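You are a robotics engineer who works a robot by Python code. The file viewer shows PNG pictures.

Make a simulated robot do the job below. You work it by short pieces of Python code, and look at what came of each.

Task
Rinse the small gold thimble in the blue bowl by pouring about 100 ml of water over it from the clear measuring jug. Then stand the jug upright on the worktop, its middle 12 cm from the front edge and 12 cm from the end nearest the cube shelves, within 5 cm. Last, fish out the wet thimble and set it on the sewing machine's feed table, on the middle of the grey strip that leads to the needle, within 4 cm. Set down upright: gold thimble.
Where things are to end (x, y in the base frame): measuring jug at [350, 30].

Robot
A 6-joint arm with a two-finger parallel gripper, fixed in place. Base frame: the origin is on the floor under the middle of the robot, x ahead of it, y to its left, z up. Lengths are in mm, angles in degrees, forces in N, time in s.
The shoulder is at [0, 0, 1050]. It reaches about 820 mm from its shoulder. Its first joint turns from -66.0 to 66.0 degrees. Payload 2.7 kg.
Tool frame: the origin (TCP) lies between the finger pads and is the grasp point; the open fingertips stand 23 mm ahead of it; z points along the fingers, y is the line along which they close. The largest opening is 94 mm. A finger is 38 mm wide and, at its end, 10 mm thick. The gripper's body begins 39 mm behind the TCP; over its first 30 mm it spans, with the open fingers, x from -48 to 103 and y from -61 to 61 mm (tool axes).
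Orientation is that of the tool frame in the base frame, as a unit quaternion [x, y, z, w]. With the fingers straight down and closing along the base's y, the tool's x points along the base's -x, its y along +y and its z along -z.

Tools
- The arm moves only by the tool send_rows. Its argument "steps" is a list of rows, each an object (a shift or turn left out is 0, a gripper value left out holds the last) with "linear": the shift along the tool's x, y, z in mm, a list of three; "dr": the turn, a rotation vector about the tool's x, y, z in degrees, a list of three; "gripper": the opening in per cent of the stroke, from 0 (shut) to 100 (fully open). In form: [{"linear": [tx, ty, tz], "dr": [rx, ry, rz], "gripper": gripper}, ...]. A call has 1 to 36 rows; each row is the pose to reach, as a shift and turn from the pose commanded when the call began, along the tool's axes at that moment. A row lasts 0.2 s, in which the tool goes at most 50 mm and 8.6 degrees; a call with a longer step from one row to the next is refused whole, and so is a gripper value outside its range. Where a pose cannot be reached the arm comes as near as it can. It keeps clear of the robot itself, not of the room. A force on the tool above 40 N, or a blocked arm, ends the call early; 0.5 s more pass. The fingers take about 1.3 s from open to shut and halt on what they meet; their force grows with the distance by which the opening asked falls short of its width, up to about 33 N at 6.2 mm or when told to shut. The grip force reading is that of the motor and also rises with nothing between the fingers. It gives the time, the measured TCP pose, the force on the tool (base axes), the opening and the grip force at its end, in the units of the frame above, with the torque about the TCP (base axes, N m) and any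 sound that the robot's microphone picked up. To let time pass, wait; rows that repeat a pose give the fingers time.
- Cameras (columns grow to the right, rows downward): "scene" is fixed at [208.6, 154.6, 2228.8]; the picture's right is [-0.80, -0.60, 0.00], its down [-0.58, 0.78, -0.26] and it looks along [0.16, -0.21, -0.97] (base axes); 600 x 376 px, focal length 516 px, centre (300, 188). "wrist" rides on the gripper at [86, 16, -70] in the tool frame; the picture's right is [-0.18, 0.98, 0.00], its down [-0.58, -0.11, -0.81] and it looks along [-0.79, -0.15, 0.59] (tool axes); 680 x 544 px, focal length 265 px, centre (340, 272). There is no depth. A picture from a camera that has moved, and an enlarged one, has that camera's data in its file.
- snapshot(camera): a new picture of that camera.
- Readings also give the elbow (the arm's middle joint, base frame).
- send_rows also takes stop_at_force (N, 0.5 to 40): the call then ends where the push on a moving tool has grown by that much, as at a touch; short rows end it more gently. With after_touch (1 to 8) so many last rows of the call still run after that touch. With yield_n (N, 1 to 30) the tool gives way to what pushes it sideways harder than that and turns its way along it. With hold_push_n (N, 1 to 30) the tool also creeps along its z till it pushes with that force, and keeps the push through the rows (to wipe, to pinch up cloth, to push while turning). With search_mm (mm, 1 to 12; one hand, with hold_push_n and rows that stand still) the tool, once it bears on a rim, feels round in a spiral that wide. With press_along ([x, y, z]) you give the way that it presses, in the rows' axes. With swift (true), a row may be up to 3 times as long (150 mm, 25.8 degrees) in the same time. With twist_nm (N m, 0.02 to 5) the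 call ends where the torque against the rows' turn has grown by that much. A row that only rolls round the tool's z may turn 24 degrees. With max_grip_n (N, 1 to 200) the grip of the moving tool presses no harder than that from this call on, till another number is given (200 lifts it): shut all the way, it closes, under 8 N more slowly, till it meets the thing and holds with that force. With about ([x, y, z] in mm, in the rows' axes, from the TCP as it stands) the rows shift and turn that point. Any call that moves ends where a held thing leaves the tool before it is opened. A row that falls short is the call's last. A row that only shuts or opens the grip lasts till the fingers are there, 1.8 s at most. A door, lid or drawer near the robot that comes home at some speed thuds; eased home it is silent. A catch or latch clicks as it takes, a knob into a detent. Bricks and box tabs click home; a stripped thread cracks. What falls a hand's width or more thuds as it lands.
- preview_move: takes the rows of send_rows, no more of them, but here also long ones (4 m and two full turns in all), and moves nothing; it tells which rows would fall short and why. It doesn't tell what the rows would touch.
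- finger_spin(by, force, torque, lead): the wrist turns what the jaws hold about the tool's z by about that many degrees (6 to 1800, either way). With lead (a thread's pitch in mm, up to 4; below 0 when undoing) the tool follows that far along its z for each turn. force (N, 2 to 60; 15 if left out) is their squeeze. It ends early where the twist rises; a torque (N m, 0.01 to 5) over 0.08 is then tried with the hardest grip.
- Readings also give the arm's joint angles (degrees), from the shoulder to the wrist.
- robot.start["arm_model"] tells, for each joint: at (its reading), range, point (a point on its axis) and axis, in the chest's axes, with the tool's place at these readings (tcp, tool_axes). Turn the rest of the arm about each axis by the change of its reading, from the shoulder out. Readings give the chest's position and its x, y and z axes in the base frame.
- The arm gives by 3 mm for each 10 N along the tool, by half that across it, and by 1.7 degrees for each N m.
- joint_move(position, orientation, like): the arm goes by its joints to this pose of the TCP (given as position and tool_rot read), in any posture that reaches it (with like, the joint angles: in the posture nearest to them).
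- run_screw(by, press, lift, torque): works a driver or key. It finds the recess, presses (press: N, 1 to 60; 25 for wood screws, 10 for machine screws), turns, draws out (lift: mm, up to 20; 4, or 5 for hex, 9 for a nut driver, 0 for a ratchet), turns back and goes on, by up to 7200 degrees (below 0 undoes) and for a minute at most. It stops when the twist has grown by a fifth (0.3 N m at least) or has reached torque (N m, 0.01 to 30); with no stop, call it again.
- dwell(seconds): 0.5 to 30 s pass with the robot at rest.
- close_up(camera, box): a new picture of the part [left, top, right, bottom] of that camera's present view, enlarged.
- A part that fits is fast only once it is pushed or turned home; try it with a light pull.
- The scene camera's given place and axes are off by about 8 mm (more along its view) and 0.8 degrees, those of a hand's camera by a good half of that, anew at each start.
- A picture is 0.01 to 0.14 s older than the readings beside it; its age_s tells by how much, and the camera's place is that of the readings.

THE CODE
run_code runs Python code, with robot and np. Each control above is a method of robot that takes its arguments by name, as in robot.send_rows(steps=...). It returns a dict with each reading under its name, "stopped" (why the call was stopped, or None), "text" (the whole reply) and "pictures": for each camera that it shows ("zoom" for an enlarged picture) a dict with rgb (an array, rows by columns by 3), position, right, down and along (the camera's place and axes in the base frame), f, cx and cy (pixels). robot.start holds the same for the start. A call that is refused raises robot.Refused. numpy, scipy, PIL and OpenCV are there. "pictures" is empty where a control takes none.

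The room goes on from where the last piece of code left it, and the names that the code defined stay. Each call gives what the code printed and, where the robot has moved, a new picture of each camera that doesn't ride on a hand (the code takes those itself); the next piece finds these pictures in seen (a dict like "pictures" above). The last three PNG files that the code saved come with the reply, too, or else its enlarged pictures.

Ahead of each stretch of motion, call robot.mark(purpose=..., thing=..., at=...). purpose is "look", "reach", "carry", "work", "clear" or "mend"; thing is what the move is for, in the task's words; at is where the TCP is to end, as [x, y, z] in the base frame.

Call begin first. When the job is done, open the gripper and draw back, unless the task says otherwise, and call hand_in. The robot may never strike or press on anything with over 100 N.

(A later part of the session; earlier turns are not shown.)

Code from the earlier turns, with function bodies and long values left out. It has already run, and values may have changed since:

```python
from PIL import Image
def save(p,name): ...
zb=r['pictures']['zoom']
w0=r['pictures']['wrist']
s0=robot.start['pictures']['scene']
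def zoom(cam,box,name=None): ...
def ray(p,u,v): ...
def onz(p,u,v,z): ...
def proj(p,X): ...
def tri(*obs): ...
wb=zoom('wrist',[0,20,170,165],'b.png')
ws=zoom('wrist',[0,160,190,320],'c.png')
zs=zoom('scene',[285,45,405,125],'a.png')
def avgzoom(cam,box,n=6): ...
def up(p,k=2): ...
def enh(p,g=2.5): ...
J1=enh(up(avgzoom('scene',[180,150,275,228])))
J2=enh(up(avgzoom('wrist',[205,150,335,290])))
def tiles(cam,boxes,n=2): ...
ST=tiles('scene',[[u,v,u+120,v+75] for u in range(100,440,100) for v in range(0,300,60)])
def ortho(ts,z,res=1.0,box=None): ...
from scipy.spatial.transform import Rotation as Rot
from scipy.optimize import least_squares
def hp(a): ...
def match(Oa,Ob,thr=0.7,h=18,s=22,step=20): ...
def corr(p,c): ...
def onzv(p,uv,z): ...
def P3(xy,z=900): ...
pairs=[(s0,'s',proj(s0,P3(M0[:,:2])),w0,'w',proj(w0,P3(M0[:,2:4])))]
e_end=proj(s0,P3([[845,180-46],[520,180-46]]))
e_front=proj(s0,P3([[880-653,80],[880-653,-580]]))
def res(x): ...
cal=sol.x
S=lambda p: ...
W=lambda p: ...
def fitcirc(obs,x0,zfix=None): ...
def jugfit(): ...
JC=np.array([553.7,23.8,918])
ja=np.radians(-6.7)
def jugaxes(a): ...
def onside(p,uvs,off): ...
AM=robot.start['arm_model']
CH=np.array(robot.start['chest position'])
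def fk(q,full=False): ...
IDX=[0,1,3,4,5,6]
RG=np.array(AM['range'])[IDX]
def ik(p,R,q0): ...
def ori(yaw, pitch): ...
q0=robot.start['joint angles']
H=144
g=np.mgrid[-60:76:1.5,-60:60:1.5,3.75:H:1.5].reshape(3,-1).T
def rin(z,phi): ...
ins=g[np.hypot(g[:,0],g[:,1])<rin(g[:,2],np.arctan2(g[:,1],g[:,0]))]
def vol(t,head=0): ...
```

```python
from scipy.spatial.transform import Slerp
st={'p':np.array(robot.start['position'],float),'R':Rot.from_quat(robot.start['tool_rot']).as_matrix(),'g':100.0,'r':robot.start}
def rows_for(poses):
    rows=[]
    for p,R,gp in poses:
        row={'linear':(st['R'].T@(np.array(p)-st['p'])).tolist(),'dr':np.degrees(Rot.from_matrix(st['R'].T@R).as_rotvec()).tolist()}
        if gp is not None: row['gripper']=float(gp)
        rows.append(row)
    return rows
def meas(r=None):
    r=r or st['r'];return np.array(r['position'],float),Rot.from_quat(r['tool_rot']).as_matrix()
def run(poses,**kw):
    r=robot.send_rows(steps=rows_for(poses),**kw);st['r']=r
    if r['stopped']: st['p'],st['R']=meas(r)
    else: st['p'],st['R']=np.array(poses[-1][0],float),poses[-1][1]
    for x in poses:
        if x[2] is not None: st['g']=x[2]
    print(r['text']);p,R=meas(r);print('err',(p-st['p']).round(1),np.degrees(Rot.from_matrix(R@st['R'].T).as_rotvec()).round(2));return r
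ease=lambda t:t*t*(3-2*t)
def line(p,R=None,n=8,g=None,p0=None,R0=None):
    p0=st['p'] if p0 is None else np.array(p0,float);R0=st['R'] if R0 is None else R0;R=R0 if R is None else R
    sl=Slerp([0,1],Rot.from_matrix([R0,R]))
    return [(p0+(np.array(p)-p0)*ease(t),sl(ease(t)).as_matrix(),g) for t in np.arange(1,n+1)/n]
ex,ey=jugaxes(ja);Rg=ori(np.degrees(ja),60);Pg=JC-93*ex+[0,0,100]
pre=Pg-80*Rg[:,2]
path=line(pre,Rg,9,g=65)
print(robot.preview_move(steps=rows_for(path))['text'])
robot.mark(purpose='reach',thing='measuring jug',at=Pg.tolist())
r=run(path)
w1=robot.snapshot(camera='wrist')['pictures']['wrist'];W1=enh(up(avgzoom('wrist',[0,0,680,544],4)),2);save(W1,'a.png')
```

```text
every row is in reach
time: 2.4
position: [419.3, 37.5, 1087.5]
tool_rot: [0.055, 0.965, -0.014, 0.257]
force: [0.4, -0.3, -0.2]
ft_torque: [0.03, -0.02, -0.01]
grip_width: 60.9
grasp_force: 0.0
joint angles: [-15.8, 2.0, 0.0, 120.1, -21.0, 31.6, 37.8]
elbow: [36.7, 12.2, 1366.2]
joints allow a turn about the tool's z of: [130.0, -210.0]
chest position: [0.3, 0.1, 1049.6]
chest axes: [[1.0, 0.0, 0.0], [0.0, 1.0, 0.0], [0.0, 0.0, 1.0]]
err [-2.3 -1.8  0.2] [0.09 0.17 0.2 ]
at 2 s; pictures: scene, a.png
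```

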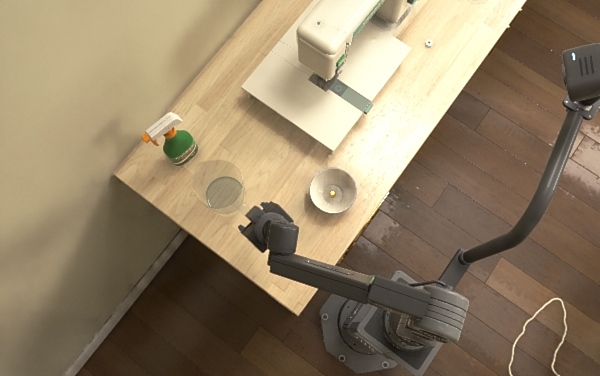

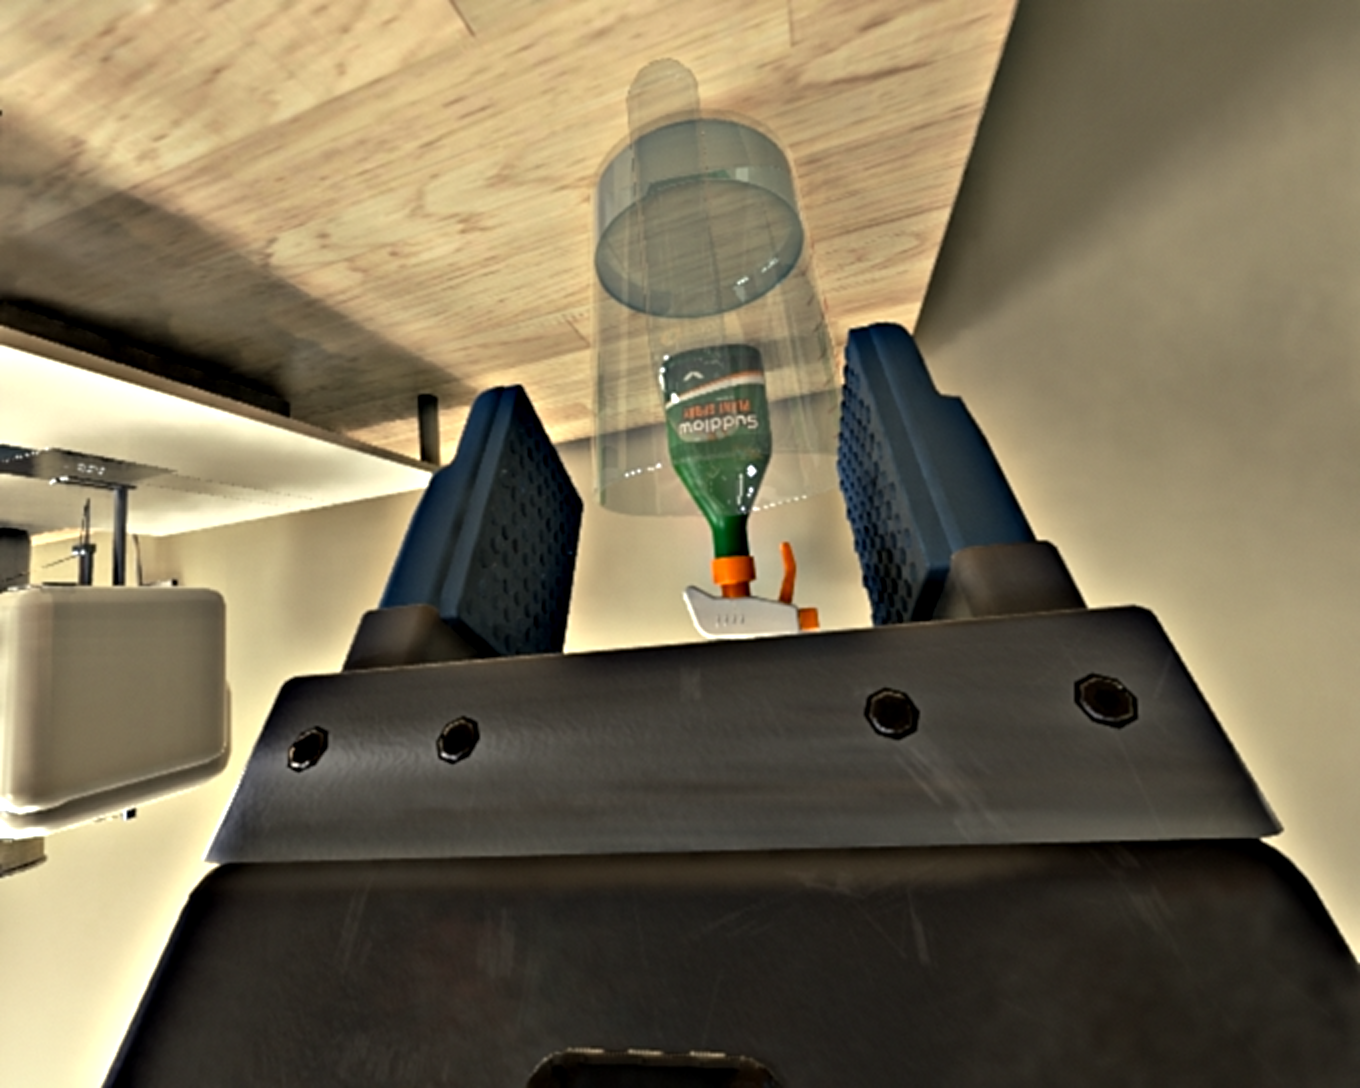

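```python
WT1=tiles('wrist',[[u,v,u+150,v+120] for u in range(0,400,125) for v in range(0,200,100)])
def addpairs(WT,w,thr=.75):
    z=cal[12];Oa=ortho([S(p) for p in ST],z);Ob=ortho([W(p) for p in WT],z)
    M=match(Oa,Ob,thr,s=14,step=14);M=M[(M[:,1]<125)&(M[:,0]<800)&(M[:,0]>250)]
    print(len(M));print(np.c_[M[:,:2],M[:,2:4]-M[:,:2],M[:,4]][::6])
    pairs.append((s0,'s',proj(S(s0),P3(M[:,:2],z)),w,'w',proj(W(w),P3(M[:,2:4],z))))
addpairs(WT1,w1)
sol=least_squares(res,cal);cal=sol.x
print(cal,np.sqrt(np.diag(np.linalg.inv(sol.jac.T@sol.jac))),np.median(np.abs(sol.fun)))
print(onzv(S(s0),e_end,cal[12]),onzv(S(s0),e_front,cal[12]))
jugfit()
print('thimble top',tri((S(zb),287.5,203),(W(wb),250,273.5)))
print('bobbin',tri((S(zs),269,204),(W(ws),94,243)))
J3=enh(up(avgzoom('wrist',[240,15,480,275])),3);save(J3,'a.png')
rr=[robot.snapshot(camera='wrist') for _ in range(5)]
print(rr[0].keys());print([x.get('force') for x in rr],[x.get('position') for x in rr])
```

```text
223
[[ 750.   -146.     -9.72    2.04    0.83]
 [ 694.   -132.     -8.87    2.71    0.95]
 [ 666.    120.     -8.84   -2.73    0.96]
 [ 652.    120.     -8.61   -2.21    0.94]
 [ 652.   -146.     -8.01    2.64    0.98]
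 [ 638.    120.     -8.23   -3.05    0.97]
 [ 638.   -132.     -7.66    2.01    0.94]
 [ 638.   -216.     -7.69    3.97    0.82]
 [ 624.   -104.     -7.43    1.96    0.93]
 [ 624.   -188.     -7.26    3.55    0.93]
 [ 610.    -90.     -7.19    1.42    0.96]
 [ 610.   -174.     -7.12    3.19    0.93]
 [ 596.    -76.     -7.05    1.48    0.88]
 [ 596.   -160.     -6.9     3.1     0.93]
 [ 582.    106.     -7.     -2.13    0.96]
 [ 582.   -146.     -6.69    3.07    0.9 ]
 [ 568.    120.     -6.66   -2.41    0.93]
 [ 568.   -132.     -6.31    1.89    0.92]
 [ 568.   -216.     -6.2     3.81    0.89]
 [ 554.   -104.     -6.15    1.88    0.97]
 [ 554.   -188.     -5.96    3.43    0.96]
 [ 540.    -62.     -5.96    1.08    0.91]
 [ 540.   -146.     -5.78    2.7     0.94]
 [ 526.    106.     -5.71   -4.24    0.88]
 [ 526.    -90.     -5.67    1.59    0.94]
 [ 526.   -174.     -5.47    3.25    0.91]
 [ 512.    -62.     -5.42    1.25    0.92]
 [ 512.   -146.     -5.33    2.68    0.95]
 [ 498.    -20.     -5.19    0.65    0.79]
 [ 498.   -104.     -5.08    1.85    0.95]
 [ 498.   -188.     -5.25    3.56    0.92]
 [ 484.    -62.     -4.84    1.4     0.94]
 [ 484.   -146.     -4.86    2.77    0.92]
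 [ 470.    -48.     -4.26   -1.84    0.81]
 [ 470.   -132.     -4.57    2.72    0.88]
 [ 470.   -216.     -4.34    4.03    0.92]
 [ 456.   -160.     -4.28    2.88    0.96]
 [ 442.   -160.     -4.      3.72    0.88]]
[ -1.99   0.6   -3.74  -0.48  -0.32  -0.03   0.15   0.67  10.5   -0.11   0.01   0.1  908.27] [3.53 3.63 1.4  0.15 0.15 0.06 1.92 0.59 0.63 0.04 0.04 0.04 0.73] 0.2355843673442748
[[841.98 150.76 908.27]
 [518.38 150.11 908.27]] [[ 226.63   95.76  908.27]
 [ 227.84 -558.01  908.27]]
water (array([558.9,  22.1, 940.4,  49.9]), 0.42)
rim (array([ 558.6,   22.3, 1054.8,   60.1]), 0.36)
base (array([557.6,  22.5, 910.7,  49.4]), 0.2)
handle foot (array([463.5,  33.4, 939.6]), [0.2, 0.2])
handle root +y (array([ 503.1,   39.9, 1043.8]), [0.4, 0.4])
bowl (array([ 340.6, -149. ,  964.6,   59.8]), 0.63)
bowl floor (array([ 340.5, -150.2,  915.3,   27.5]), 0.24)
thimble top (array([ 340.8, -149.4,  936.7]), [0.2, 0.2])
bobbin (array([ 490.6, -379.7,  977. ]), [0.6, 0.6])
dict_keys(['stopped', 'text', 'taken', 'pictures'])
[None, None, None, None, None] [None, None, None, None, None]
at 2 s; pictures: a.png
```

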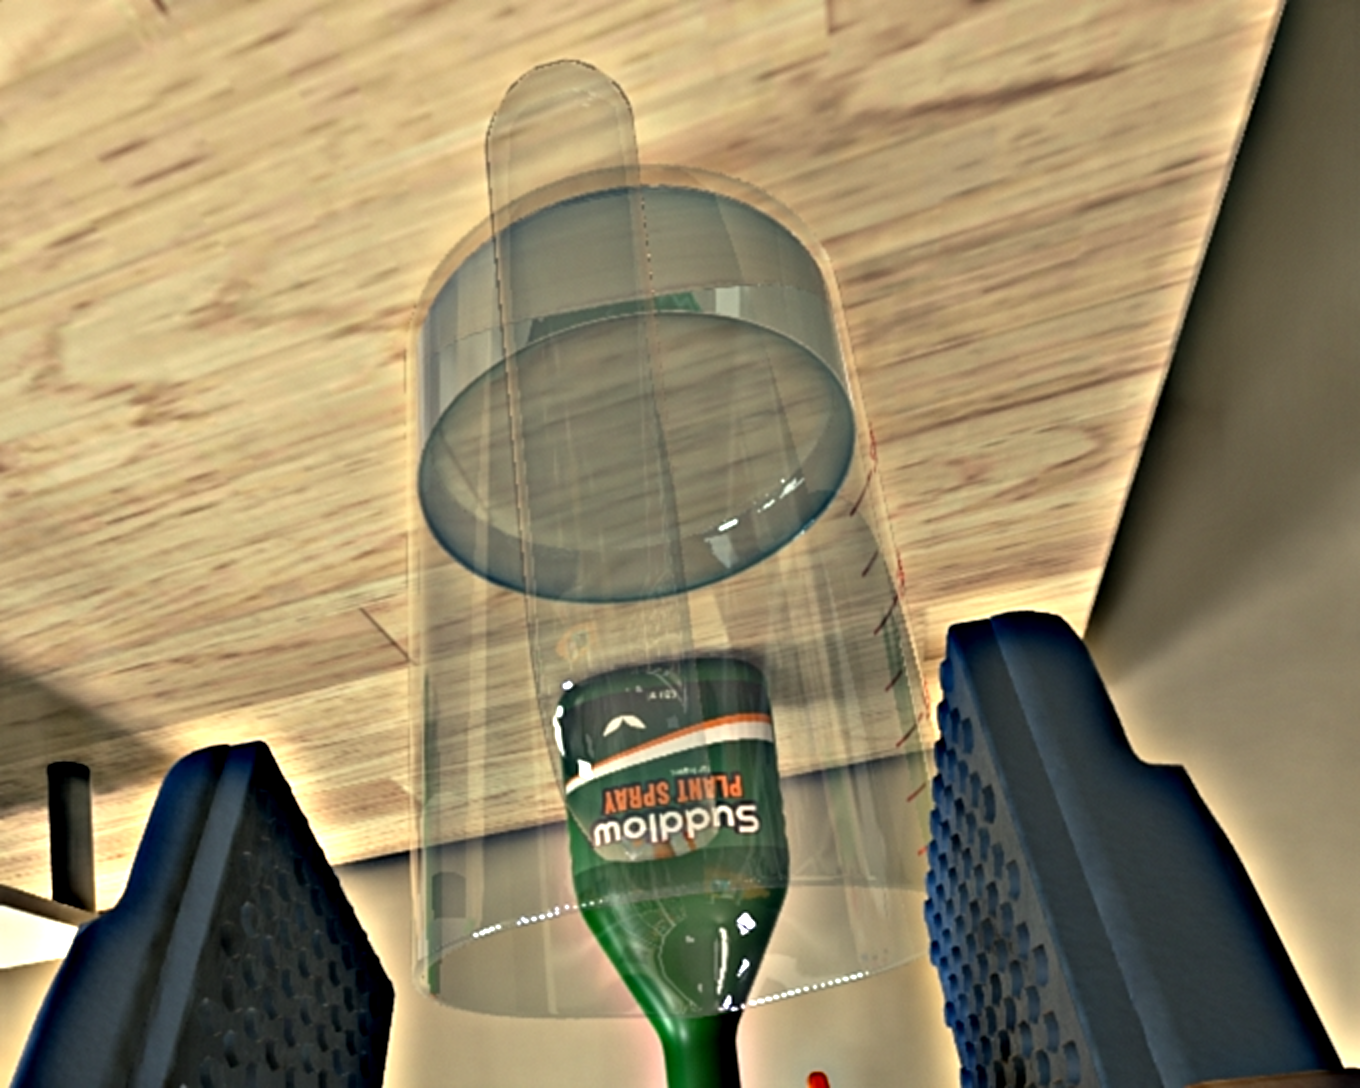

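```python
pT,RT=meas();p0_,R0_=meas(robot.start)
print('cam in tool',R0_.T@(w0['position']-p0_),RT.T@(w1['position']-pT),RT.T@(J3['position']-pT))
for nm,f in (('raw',lambda p:p),('cal',W)):
    for p,(pp,RR),uv,y in [(J2,(p0_,R0_),(310,380),-46.9),(J2,(p0_,R0_),(610,820),-46.9),(w0,(p0_,R0_),(473,157),46.9),(w0,(p0_,R0_),(456,232),46.9),(J3,(pT,RT),(265,742),-30.45),(J3,(pT,RT),(393,995),-30.45),(J3,(pT,RT),(950,628),30.45)]:
        o,d=ray(f(p),*uv);o=RR.T@(o-pp);d=RR.T@d;print(nm,o+d*(y-o[1])/d[1])
print('water',fitcirc([(S(J1),[(580,255),(391,440),(440,318),(700,300),(600,618),(764,430),(430,550),(720,555)]),(W(J3),[(660,312),(419,485),(600,602),(855,430),(800,535),(480,572),(500,362),(800,345)])],[565,20,950,50]))
print('foot',tri((S(J1),832,680),(W(J3),565,65)),tri((W(J2),567,92),(W(J3),565,65)))
JC=np.array([558.6,22.3,909]);ex,ey=jugaxes(ja)
for u,v in [(487,150),(636,140),(505,350),(652,340),(528,580),(680,580)]:
    o,d=ray(W(J3),u,v);X=o+d*(-95-(o-JC)@ex)/(d@ex)-JC;print(X@ey,X[2])
print(onside(W(J2),[(620,135),(590,240),(560,330),(535,400),(530,470),(545,540),(594,630)],10.8))
print(onside(W(J2),[(500,130),(450,250),(400,380),(388,430),(400,500)],-10.8))
```

```text
cam in tool [ 85.7   14.66 -70.83] [ 86.02  16.24 -69.8 ] [ 86.02  16.24 -69.8 ]
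raw [ 24.6  -46.9   19.91]
raw [-13.72 -46.9   20.43]
raw [34.06 46.9   6.09]
raw [ 1.34 46.9   5.81]
raw [ 22.29 -30.45  24.95]
raw [-17.48 -30.45  24.25]
raw [43.85 30.45 -7.07]
cal [ 17.16 -46.9   23.41]
cal [-20.22 -46.9   23.79]
cal [22.84 46.9  15.03]
cal [-11.42  46.9   14.74]
cal [ 15.39 -30.45  27.56]
cal [-23.06 -30.45  26.74]
cal [30.59 30.45  4.98]
water (array([559. ,  22.2, 940.1,  49.8]), 0.48)
foot (array([463.9,  34.2, 938.8]), [0.7, 0.7]) (array([461.1,  35.2, 942.8]), [0.6, 0.6])
-11.310983692199622 39.904733901147324
10.5318069889059 44.05636075979601
-11.433984343831368 72.27257561417412
9.63760857543767 75.55020982318058
-11.242437991950347 107.74880638077866
9.808415707465993 111.75700638070794
[[-93.1  41.3]
 [-92.7  72.7]
 [-93.6  98.8]
 [-94.7 118.2]
 [-90.2 129.9]
 [-80.1 135.1]
 [-56.7 132.1]]
[[-95.7  41.4]
 [-97.4  80.1]
 [-98.  115.5]
 [-96.6 126. ]
 [-87.8 132.5]]
at 2 s; pictures: none, as the robot has not moved
```

```python
st['p'],_=meas()
Pg=JC-93*ex-1.0*ey+[0,0,100]
robot.mark(purpose='reach',thing='measuring jug',at=Pg.tolist())
path=line(Pg,Rg,7,g=50)+[(Pg,Rg,0)]
r=run(path)
save(enh(up(avgzoom('wrist',[0,0,680,544],4)),2),'a.png')
J4=enh(up(avgzoom('scene',[180,150,295,245])));save(J4,'b.png')
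```

```text
time: 5.2
position: [466.4, 33.4, 1008.6]
tool_rot: [0.055, 0.965, -0.015, 0.257]
force: [0.2, -0.2, -0.2]
ft_torque: [0.0, -0.01, -0.02]
grip_width: 22.0
grasp_force: 32.8
joint angles: [-12.7, 17.0, 0.0, 118.4, -30.7, 18.6, 46.2]
elbow: [115.9, 27.9, 1349.2]
joints allow a turn about the tool's z of: [120.0, -220.0]
chest position: [0.3, 0.1, 1049.6]
chest axes: [[1.0, 0.0, 0.0], [0.0, 1.0, 0.0], [0.0, 0.0, 1.0]]
err [ 0.3  1.2 -0.4] [-0.02  0.18  0.17]
at 5 s; pictures: scene, a.png, b.png
```

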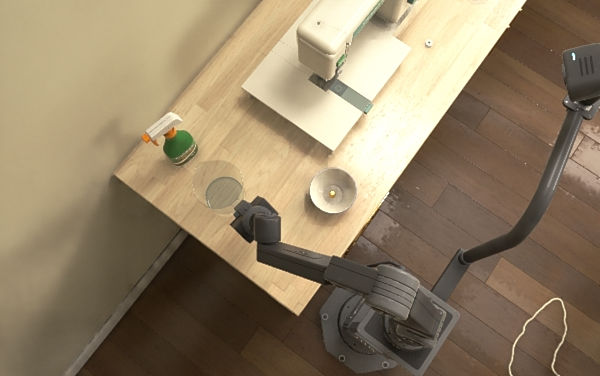

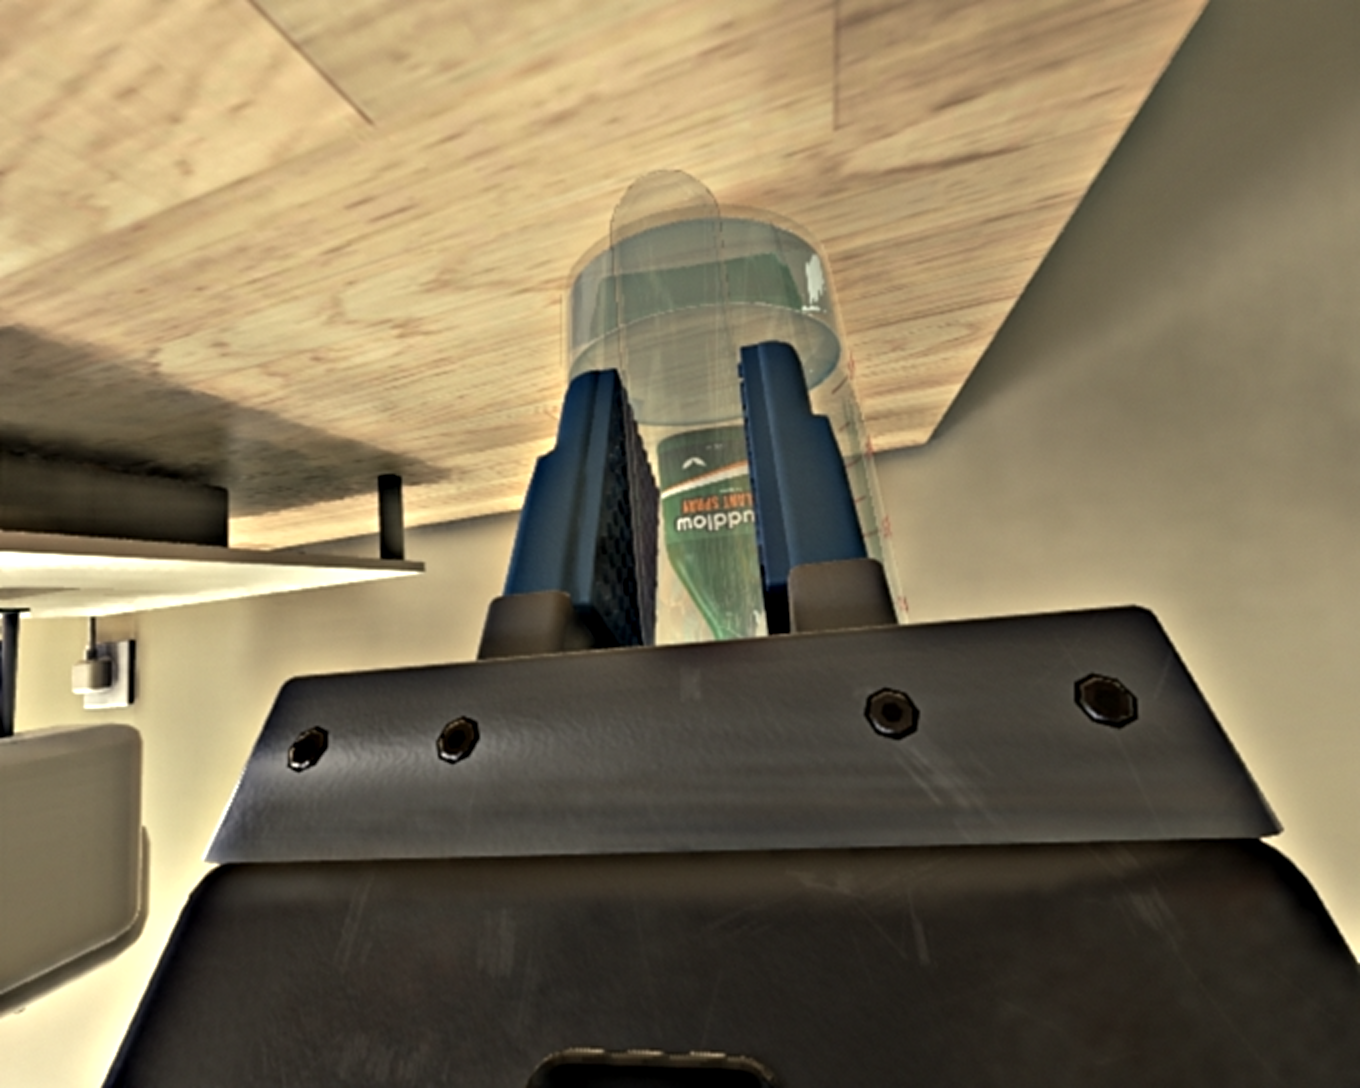

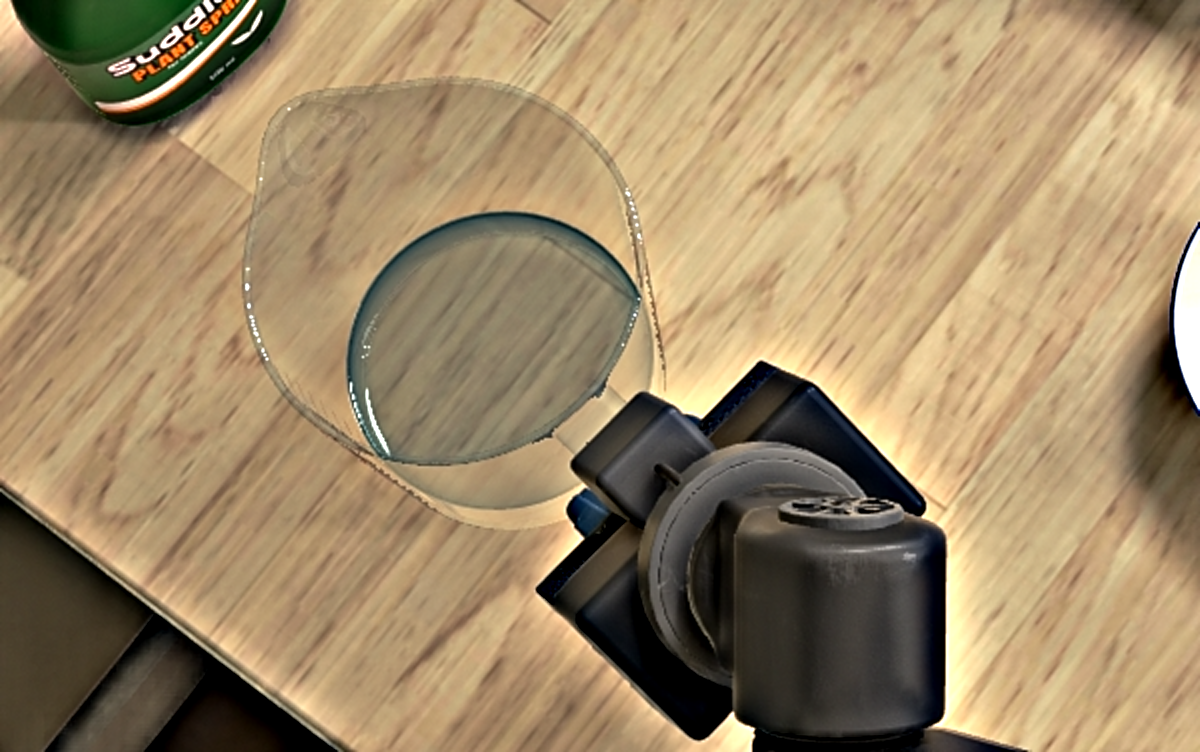

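```python
print('lip',onzv(S(J4),[(283,108)],1054.8), 'rim',fitcirc([(S(J4),[(460,78),(560,112),(625,190),(640,295),(600,390),(550,435),(440,465),(330,440),(262,360),(243,280)])],[560,20,1054,60],1054.8))
pG,RG_=meas(); PgC,RgC=st['p'].copy(),st['R'].copy()
Jg=avgzoom('wrist',[240,60,480,260],4)
Rj0=Rot.from_euler('z',ja).as_matrix()
robot.mark(purpose='carry',thing='measuring jug',at=[300,-50,1130])
r=run(line(st['p']+[-5,0,55],n=6))
d=robot.dwell(seconds=1.0);print(d['text']);st['r']=d
Jl=avgzoom('wrist',[240,60,480,260],4)
Image.fromarray(np.hstack([enh(Jg)['rgb'],enh(Jl)['rgb']]).astype('uint8')).save('a.png')
```

```text
lip [[ 629.85   13.06 1054.8 ]] rim (array([ 559. ,   23.8, 1054. ,   59.8]), 0.49)
time: 6.9
position: [462.1, 34.0, 1062.8]
tool_rot: [0.056, 0.965, -0.013, 0.257]
force: [0.1, 0.0, -3.1]
ft_torque: [0.0, 0.27, -0.01]
grip_width: 22.0
grasp_force: 32.9
joint angles: [-13.4, 10.9, 0.0, 114.2, -21.0, 28.0, 36.4]
elbow: [87.4, 22.2, 1357.8]
joints allow a turn about the tool's z of: [130.0, -210.0]
chest position: [0.3, 0.1, 1049.6]
chest axes: [[1.0, 0.0, -0.0001], [0.0, 1.0, 0.0], [0.0001, 0.0, 1.0]]
err [ 1.   1.8 -1.2] [0.23 0.16 0.11]
time: 7.9
position: [461.8, 34.4, 1063.1]
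tool_rot: [0.055, 0.964, -0.014, 0.259]
force: [0.8, 0.3, -4.1]
mean force: [-0.21, -0.11, -3.59]
ft_torque: [0.11, 0.32, 0.0]
grip_width: 22.0
grasp_force: 33.0
joint angles: [-13.5, 10.8, 0.0, 114.4, -21.3, 27.9, 36.7]
elbow: [86.2, 19.9, 1360.1]
chest position: [0.3, 0.1, 1049.6]
chest axes: [[1.0, 0.0, 0.0], [0.0, 1.0, 0.0], [0.0, 0.0, 1.0]]
at 8 s; pictures: scene, a.png
```

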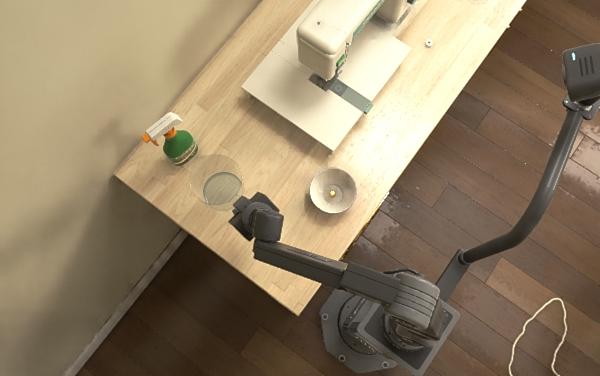

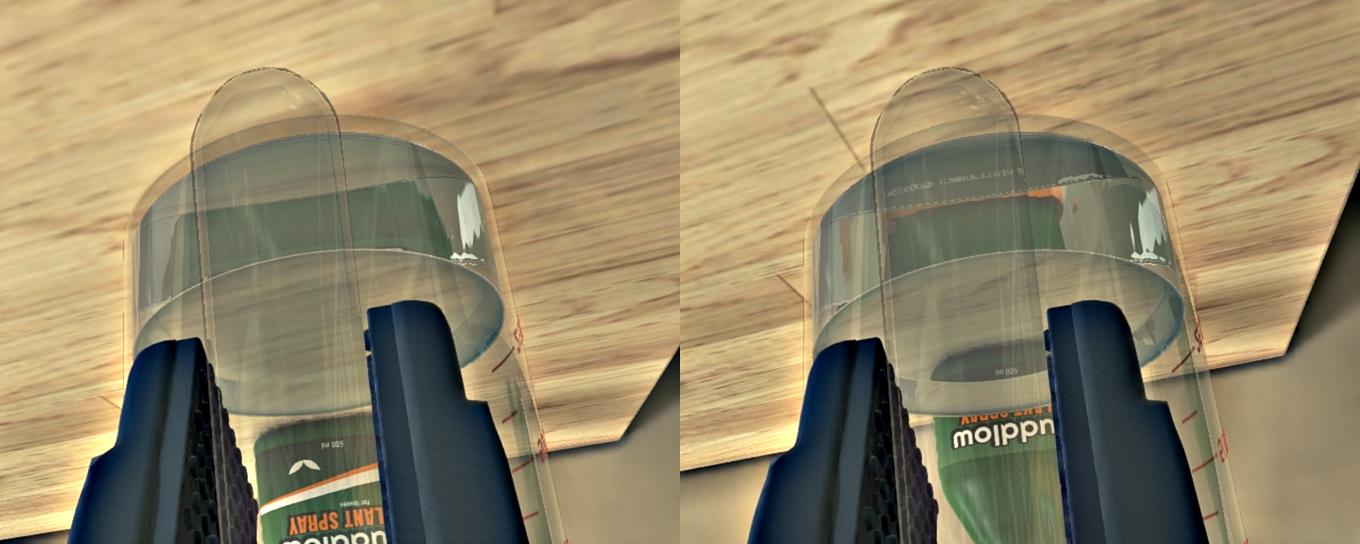

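```python
K0=enh(up(avgzoom('wrist',[265,85,465,325],6)),2.5);save(K0,'a.png')
K1=enh(up(avgzoom('wrist',[270,95,440,220],6)),2.5);save(K1,'b.png')
# wrist camera in the jug's frame (fixed while the grip holds)
JC=np.array([558.9,23.6,909.0])
cg=W(Jg)
def CJ(p):
    q=dict(p);q['position']=Rj0.T@(cg['position']-JC)
    for k in('right','down','along'):q[k]=Rj0.T@cg[k]
    return q
print(CJ(Jg)['position'])
```

```text
[-189.9    14.27  115.72]
at 8 s; pictures: a.png, b.png
```

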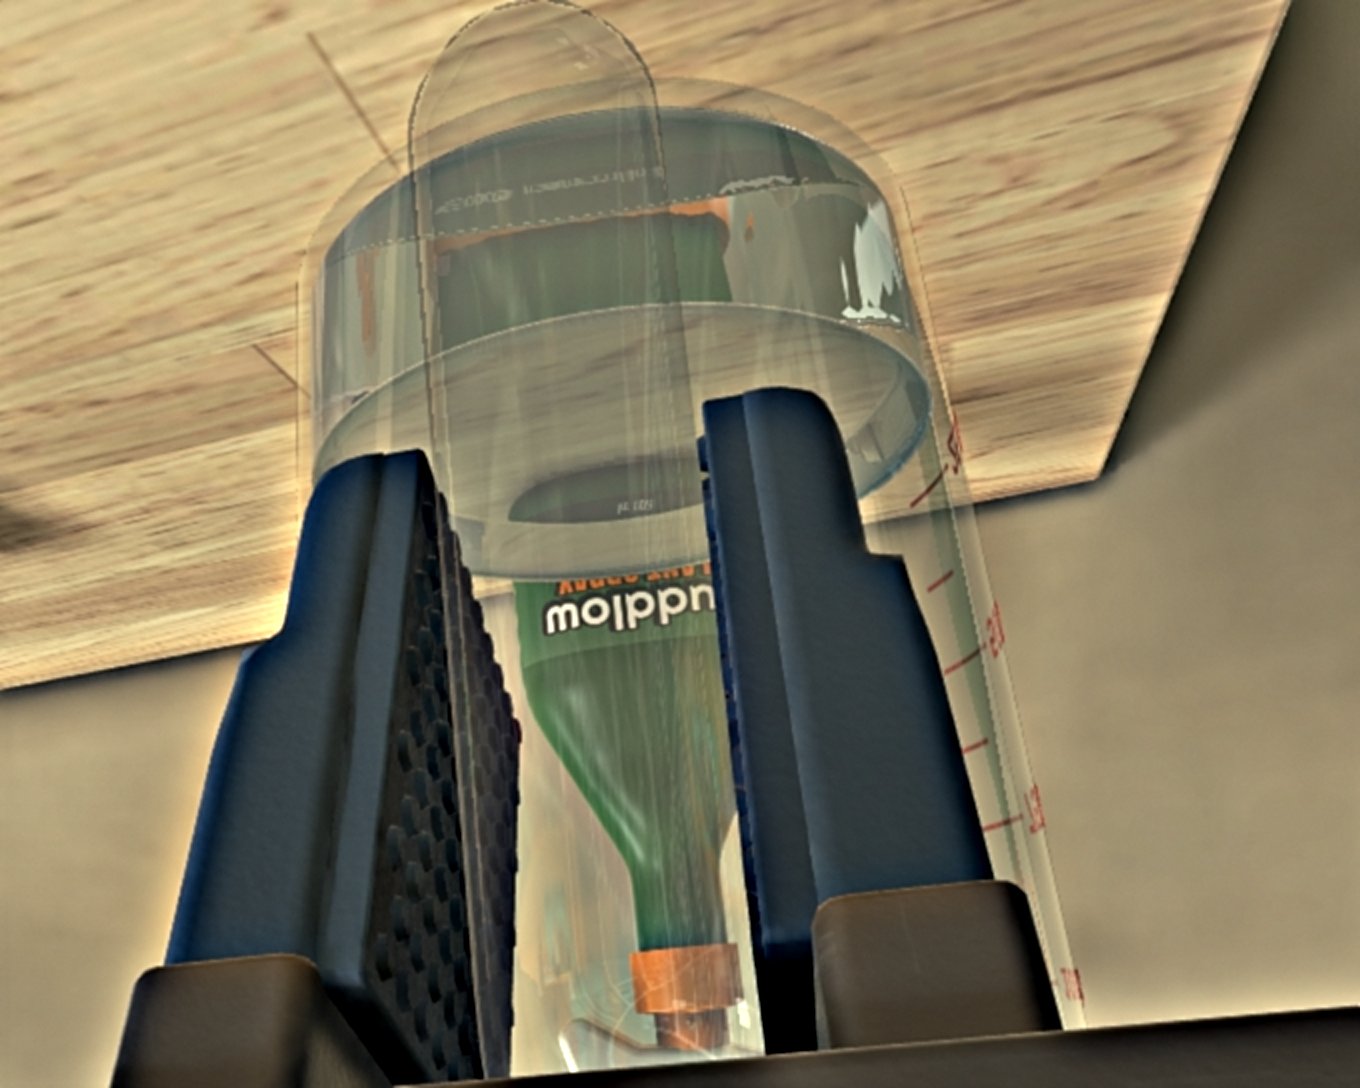

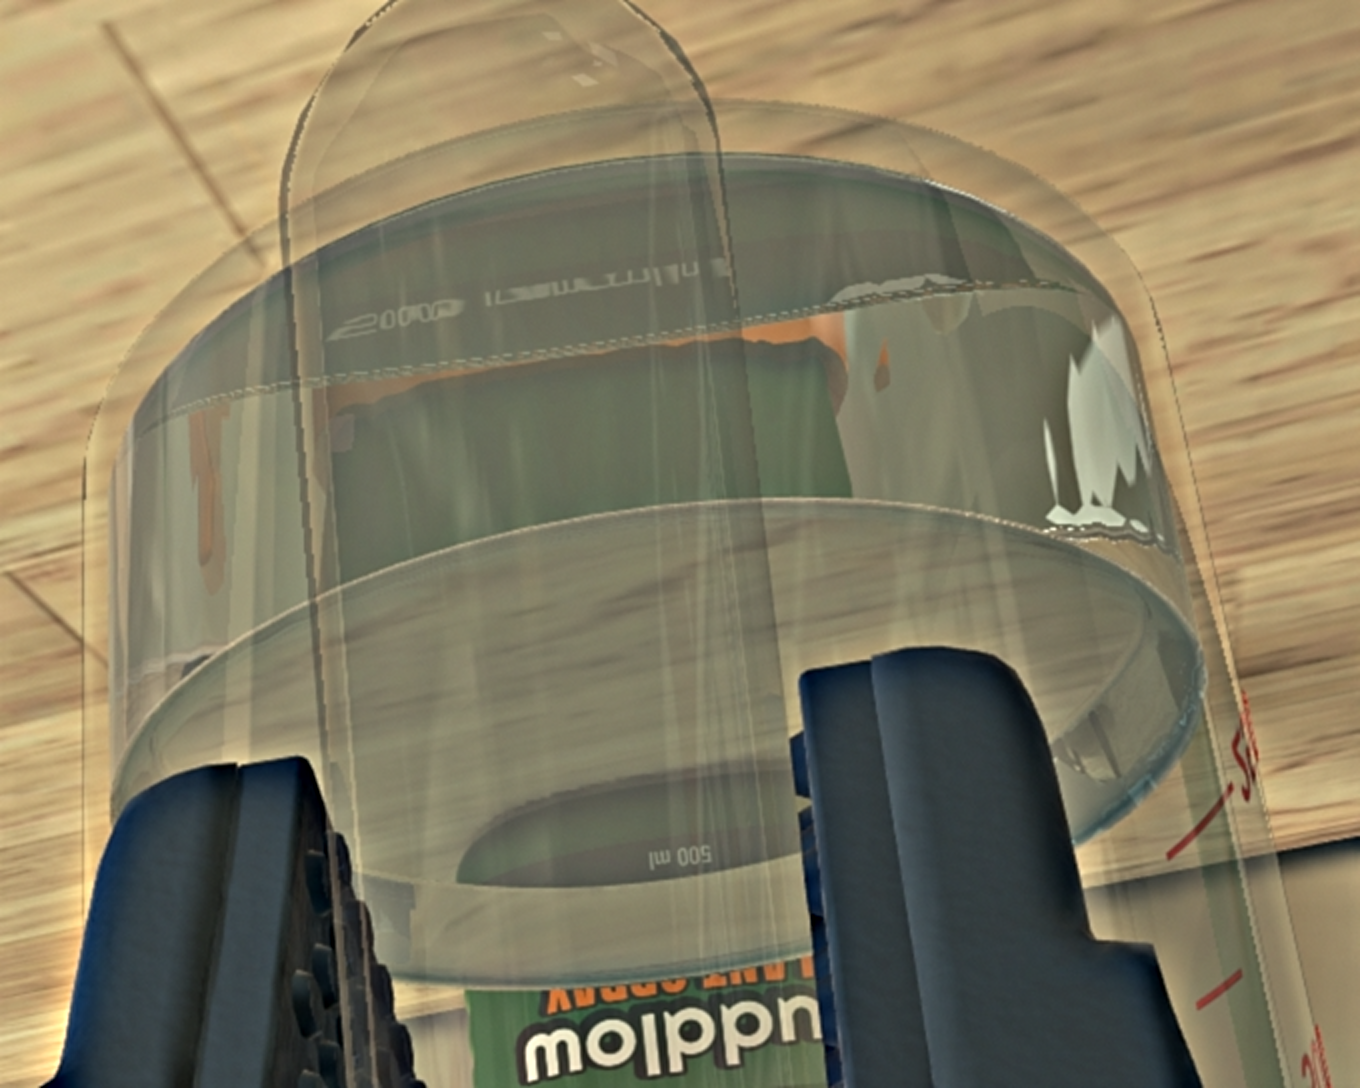

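```python
def oncone(p,u,v,r0=47.7,k=0.072,far=False):
    o,d=ray(CJ(p),u,v);a=d[0]**2+d[1]**2-(k*d[2])**2;b=2*(o[0]*d[0]+o[1]*d[1]-k*d[2]*(r0+k*o[2]));c=o[0]**2+o[1]**2-(r0+k*o[2])**2
    t=(-b+(1 if far else -1)*np.sqrt(max(b*b-4*a*c,0)))/(2*a);return o+t*d
for uv in [(912,505),(930,590),(948,672),(965,751),(990,828)]:print('mark',oncone(K0,*uv,r0=49.5,far=True))
for uv in [(780,497),(500,535),(250,632),(1050,537)]:print('level near',oncone(K1,*uv))
for uv in [(500,990),(750,966),(1120,815)]:print('level far',oncone(K1,*uv,far=True))
for uv in [(720,152),(450,193),(950,190)]:print('floor',oncone(K1,*uv))
H=145.5;g=np.mgrid[-60:76:1.0,-60:60:1.0,4.5:H:1.0].reshape(3,-1).T
def rin(z,phi): return 47.7+.072*z+11.8*np.clip((z/H-.7)/.3,0,1)**1.5*np.clip(1-np.abs(phi)/.7,0,1)**1.6
ins=g[np.hypot(g[:,0],g[:,1])<rin(g[:,2],np.arctan2(g[:,1],g[:,0]))]
for z in (17,18,30,31,32,37,38,52,66,67,80,93):print(z,(ins[:,2]<z).sum()/1e3,end='; ')
def vol(t,head=0):
    t=np.radians(t);return ((ins[:,2]*np.cos(t)-ins[:,0]*np.sin(t))<H*np.cos(t)-70*np.sin(t)+head).sum()/1e3
print([(t,round(vol(t))) for t in range(58,74)])
# jug pose -> tool pose
Tp=Rj0.T@(PgC-(JC-[0.3,1.2,-0.4]));TR=Rj0.T@RgC;LIP=np.array([71.5,0,H])
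def jR(yaw,tilt):return (Rot.from_euler('z',yaw,degrees=True)*Rot.from_euler('y',tilt,degrees=True)).as_matrix()
def tool_at(pt,local,yaw,tilt):
    R=jR(yaw,tilt);return np.array(pt)+R@(Tp-local),R@TR,None
TH=np.array([340.8,-149.4,936.7]);BW=np.array([340.6,-149,964.6])
ph=np.linspace(-np.pi,np.pi,73)
shell=np.array([[(rin(z,f)+2)*np.cos(f),(rin(z,f)+2)*np.sin(f),z] for z in np.linspace(0,H,40) for f in ph])
def clear(p,R):
    Rj=R@TR.T;X=(shell-Tp)@Rj.T+p;rr=np.hypot(X[:,0]-BW[0],X[:,1]-BW[1])
    dfeed=np.linalg.norm(np.maximum(np.c_[400-X[:,0],X[:,1]+233,X[:,2]-980],0),axis=1).min()
    return np.array([X[:,2].min()-909,np.hypot(rr-60.5,X[:,2]-BW[2]).min(),dfeed]).round()
YAW=-65;fx,fy=jugaxes(np.radians(YAW))
lip0=np.r_[(TH-14*fx)[:2],1018]
pE,RE,_=tool_at(lip0,LIP,YAW,52);pS=st['p'].copy()
n=22;path=[]
for t in np.arange(1,n+1)/n:
    s=ease(t);tilt=52*ease(np.clip((t-.35)/.65,0,1));yaw=-6.7+(YAW+6.7)*ease(min(t/.85,1))
    p=(1-s)**2*pS+2*s*(1-s)*np.array([300,25,1090])+s*s*pE
    path.append((p,jR(yaw,tilt)@TR,None))
q=st['r']['joint angles']
for p,R,_ in path:
    q,e=ik(p,R,q);print(p.round(),clear(p,R),q.round(),round(e))
for t,z in ((58,1005),(62,998),(66,993),(70,990)):print(t,z,clear(*tool_at(np.r_[lip0[:2],z],LIP,YAW,t)[:2]))
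print(robot.preview_move(steps=rows_for(path+[tool_at(np.r_[lip0[:2],990],LIP,YAW,74)]))['text'])
```

```text
mark [17.58 49.21 38.35]
mark [17.82 50.3  53.72]
mark [17.86 51.41 68.36]
mark [17.99 52.42 82.2 ]
mark [15.53 54.22 95.88]
level near [-47.66  15.26  32.49]
level near [-49.86  -4.55  32.84]
level near [-43.37 -25.04  33.08]
level near [-36.01  34.76  32.61]
level far [ 44.67 -22.51  32.23]
level far [49.61  6.28 32.06]
level far [20.74 45.52 32.29]
floor [-45.97  13.84   4.29]
floor [-47.64  -6.03   4.44]
floor [-36.92  30.68   4.2 ]
17 95.913; 18 103.434; 30 195.586; 31 203.395; 32 211.212; 37 250.797; 38 258.786; 52 372.908; 66 491.602; 67 500.271; 80 614.968; 93 733.725; [(58, 294), (59, 273), (60, 252), (61, 231), (62, 211), (63, 193), (64, 174), (65, 157), (66, 140), (67, 124), (68, 109), (69, 94), (70, 81), (71, 68), (72, 56), (73, 45)]
[ 459.   32. 1064.] [ 56. 161. 203.] [-13.  10.   0. 115. -22.  28.  37.] 0
[ 454.   32. 1065.] [ 57. 155. 201.] [-14.   9.   0. 116. -23.  29.  40.] 0
[ 445.   31. 1067.] [ 58. 145. 197.] [-14.   8.   0. 118. -26.  29.  45.] 0
[ 434.   31. 1069.] [ 60. 133. 192.] [-15.   6.   0. 120. -29.  30.  51.] 0
[ 421.   30. 1071.] [ 62. 118. 186.] [-16.   4.   0. 122. -31.  32.  57.] 0
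[ 407.   29. 1074.] [ 65. 102. 179.] [-17.   2.   0. 125. -34.  34.  63.] 0
[ 392.   27. 1077.] [ 68.  84. 171.] [-19.  -0.   0. 127. -36.  36.  69.] 0
[ 377.   25. 1080.] [ 71.  66. 163.] [-20.  -3.   0. 128. -37.  40.  75.] 0
[ 362.   23. 1083.] [ 72.  49. 156.] [-21.  -4.   0. 129. -35.  43.  79.] 0
[ 347.   20. 1087.] [ 70.  33. 149.] [-21.  -6.   0. 129. -31.  48.  80.] 0
[ 334.   17. 1091.] [ 66.  19. 144.] [-21.  -7.   0. 128. -27.  52.  80.] 0
[ 322.   14. 1095.] [ 60.  10. 142.] [-20.  -8.   0. 127. -21.  56.  79.] 0
[ 312.   11. 1098.] [ 54.   4. 141.] [-18.  -9.   0. 125. -15.  60.  77.] 0
[ 303.    7. 1102.] [ 48.   5. 140.] [-15.  -9.   0. 123.  -9.  63.  75.] 0
[ 295.    4. 1106.] [ 43.  10. 132.] [-12.  -9.   0. 121.  -3.  67.  72.] 0
[ 289.    0. 1109.] [ 39.  15. 124.] [ -8.  -9.   0. 120.   2.  70.  69.] 0
[ 285.   -3. 1112.] [ 37.  20. 119.] [ -5.  -8.   0. 118.   7.  73.  66.] 0
[ 281.   -6. 1114.] [ 36.  24. 118.] [ -2.  -7.   0. 117.  11.  76.  63.] 0
[ 279.   -9. 1116.] [ 36.  27. 119.] [  1.  -7.   0. 116.  15.  79.  60.] 0
[ 277.  -11. 1118.] [ 36.  28. 120.] [  3.  -6.   0. 115.  17.  81.  58.] 0
[ 276.  -12. 1119.] [ 36.  29. 121.] [  4.  -5.   0. 114.  19.  82.  56.] 0
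[ 276.  -13. 1119.] [ 37.  29. 122.] [  5.  -5.   0. 114.  19.  83.  56.] 0
58 1005 [ 37.  25. 119.]
62 998 [ 40.  23. 117.]
66 993 [ 45.  22. 117.]
70 990 [ 52.  23. 116.]
every row is in reach
at 8 s; pictures: scene
```

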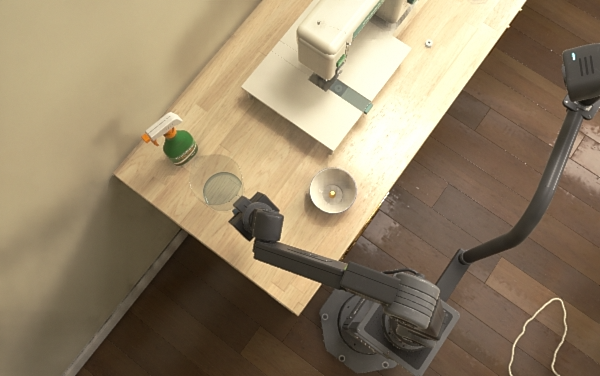

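```python
path=[]
for t in np.arange(1,n+1)/n:
    s=ease(t);tilt=52*ease(np.clip((t-.3)/.7,0,1));yaw=-6.7+(YAW+6.7)*ease(min(t/.95,1))
    p=(1-s)**2*pS+2*s*(1-s)*np.array([320,50,1120])+s*s*pE
    path.append((p,jR(yaw,tilt)@TR,None))
C=np.array([clear(p,R) for p,R,_ in path]);print(C.min(0))
assert C.min()>24
robot.mark(purpose='carry',thing='measuring jug',at=pE.tolist())
r=run(path)
d=robot.dwell(seconds=2.0);print(d['mean force']);st['r']=d
save(enh(up(avgzoom('wrist',[170,70,510,342],4)),2),'a.png')
save(enh(up(avgzoom('scene',[250,150,400,290],3)),1.5),'b.png')
```

```text
[ 37.  26. 121.]
time: 12.7
position: [277.1, -10.5, 1118.8]
tool_rot: [0.527, 0.828, 0.104, -0.159]
force: [0.0, 0.6, -3.9]
ft_torque: [0.1, 0.02, 0.02]
grip_width: 22.0
grasp_force: 32.9
joint angles: [4.3, -4.7, 0.0, 113.8, 19.3, 82.2, 56.1]
elbow: [6.1, -0.6, 1371.8]
joints allow a turn about the tool's z of: [110.0, -220.0]
chest position: [0.3, 0.1, 1049.6]
chest axes: [[1.0, 0.0, 0.0], [0.0, 1.0, 0.0], [0.0, 0.0, 1.0]]
err [ 1.3  2.1 -0.6] [ 0.03 -0.28 -0.  ]
[0.12, 0.1, -3.43]
at 15 s; pictures: scene, a.png, b.png
```

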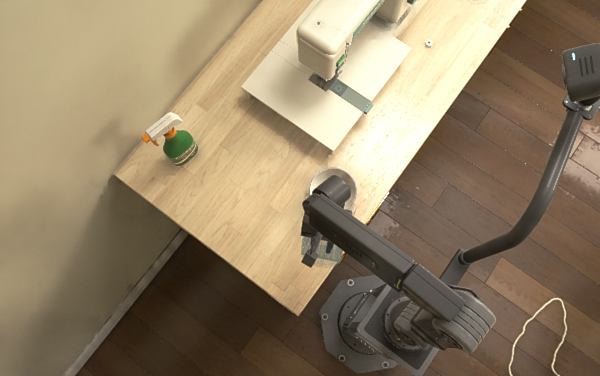

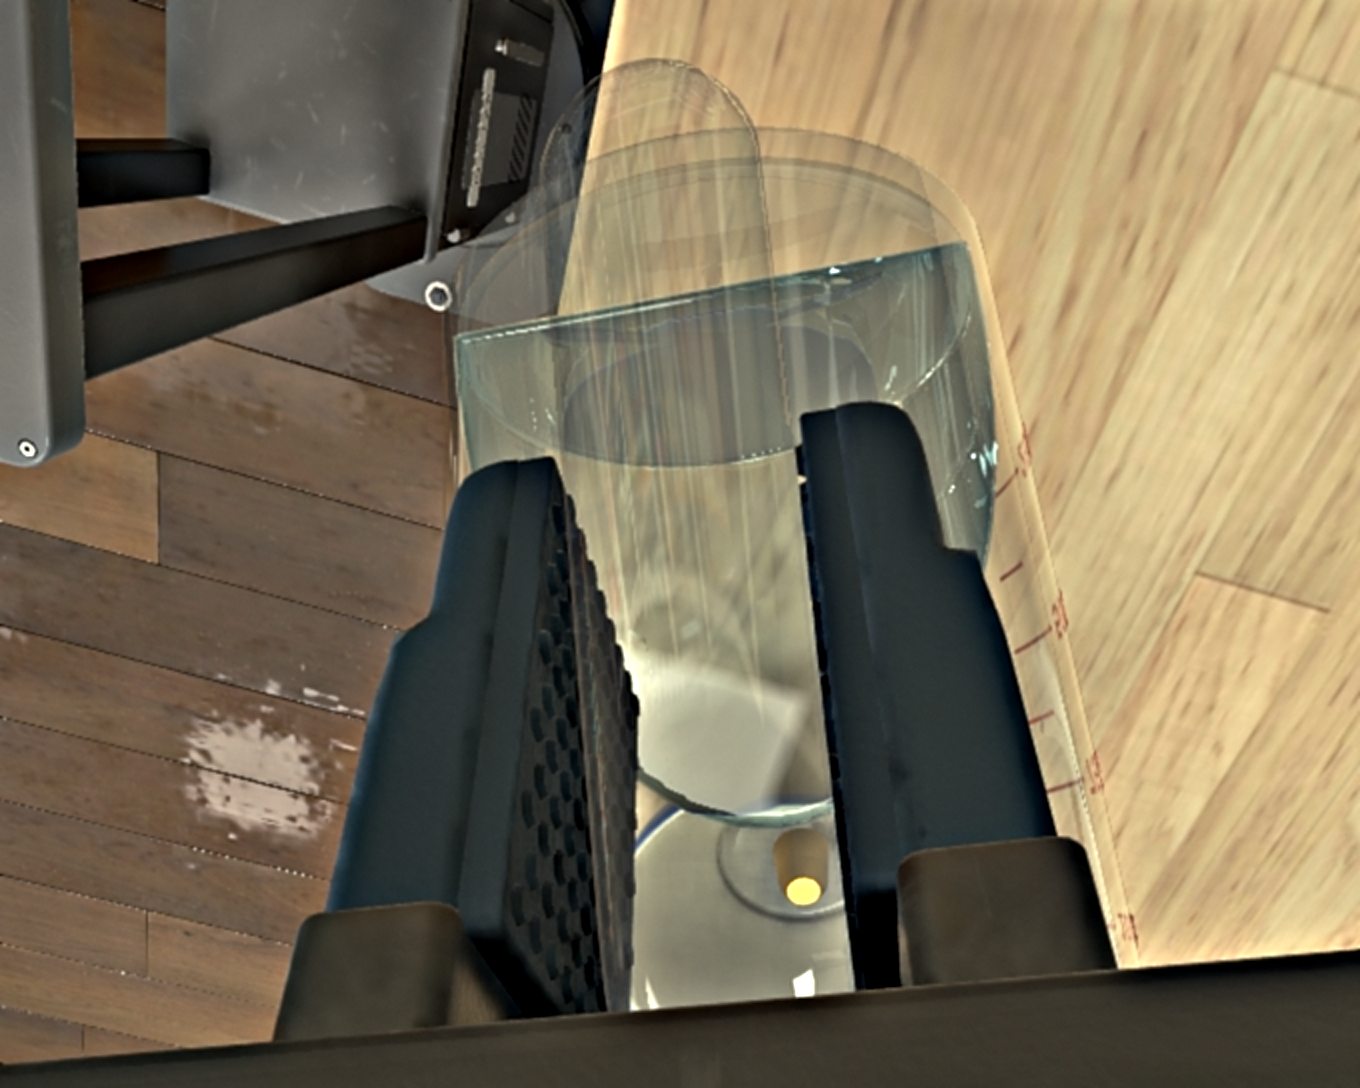

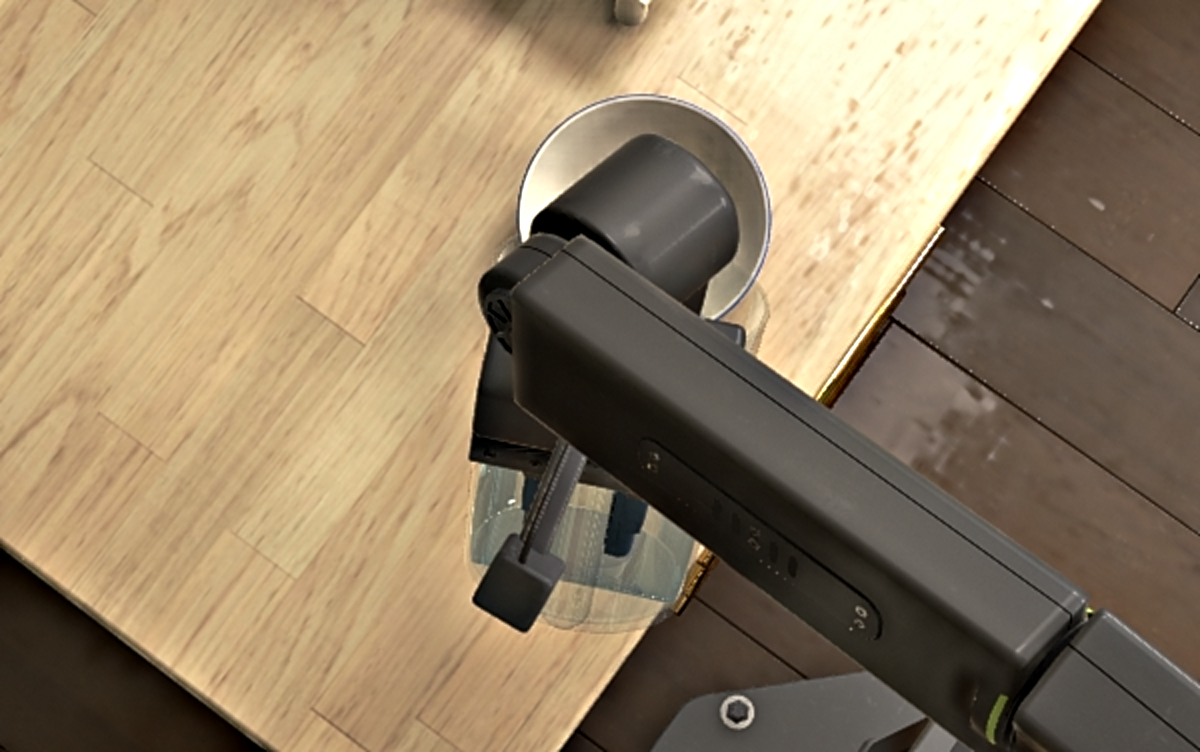

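```python
A=avgzoom('wrist',[170,70,510,342],1);A=up(A)
print('thimble seen',onzv(W(A),[(803,890)],936.7),tri((W(A),803,890),(W(wb),250,273.5),(S(zb),287.5,203)))
def jugpose(p):
    c=W(p);j=CJ(p);B=np.array([c[k] for k in('right','down','along')]).T;Bj=np.array([j[k] for k in('right','down','along')]).T
    R=B@Bj.T;return c['position']-R@j['position'],R
def volfrom(p,uvs):
    o,R=jugpose(p);X=onzv(CJ(p),uvs,4.3);lv=(X@R[2]).mean()
    print('tilt',np.degrees(np.arccos(R[2,2])).round(2),'edge x',X[:,0],'lip',o+R@LIP,'level-lip',(lv-LIP@R[2]).round(1),'vol',((ins@R[2])<lv).sum()/1e3)
volfrom(A,[(460,335),(960,241),(700,290)])
o,R=jugpose(A);X=oncone(A,775,826,far=True);print(X,((ins@R[2])<X@R[2]).sum()/1e3)
print('thimble from lip',(TH-o-R@LIP)@fx,(TH-o-R@LIP)@fy)
```

```text
thimble seen [[ 342.22 -147.45  936.7 ]] (array([ 341.3, -148.9,  936.4]), [1.5, 0.9, 0.6])
tilt 51.66 edge x [-16.13 -16.11 -16.09] lip [ 335.18 -133.76 1020.3 ] level-lip -18.9 vol 207.645
[54.4  -0.61 93.12] 205.703
thimble from lip 16.54611735767377 -1.514153898529621
at 15 s; pictures: 163_zoom.png
```

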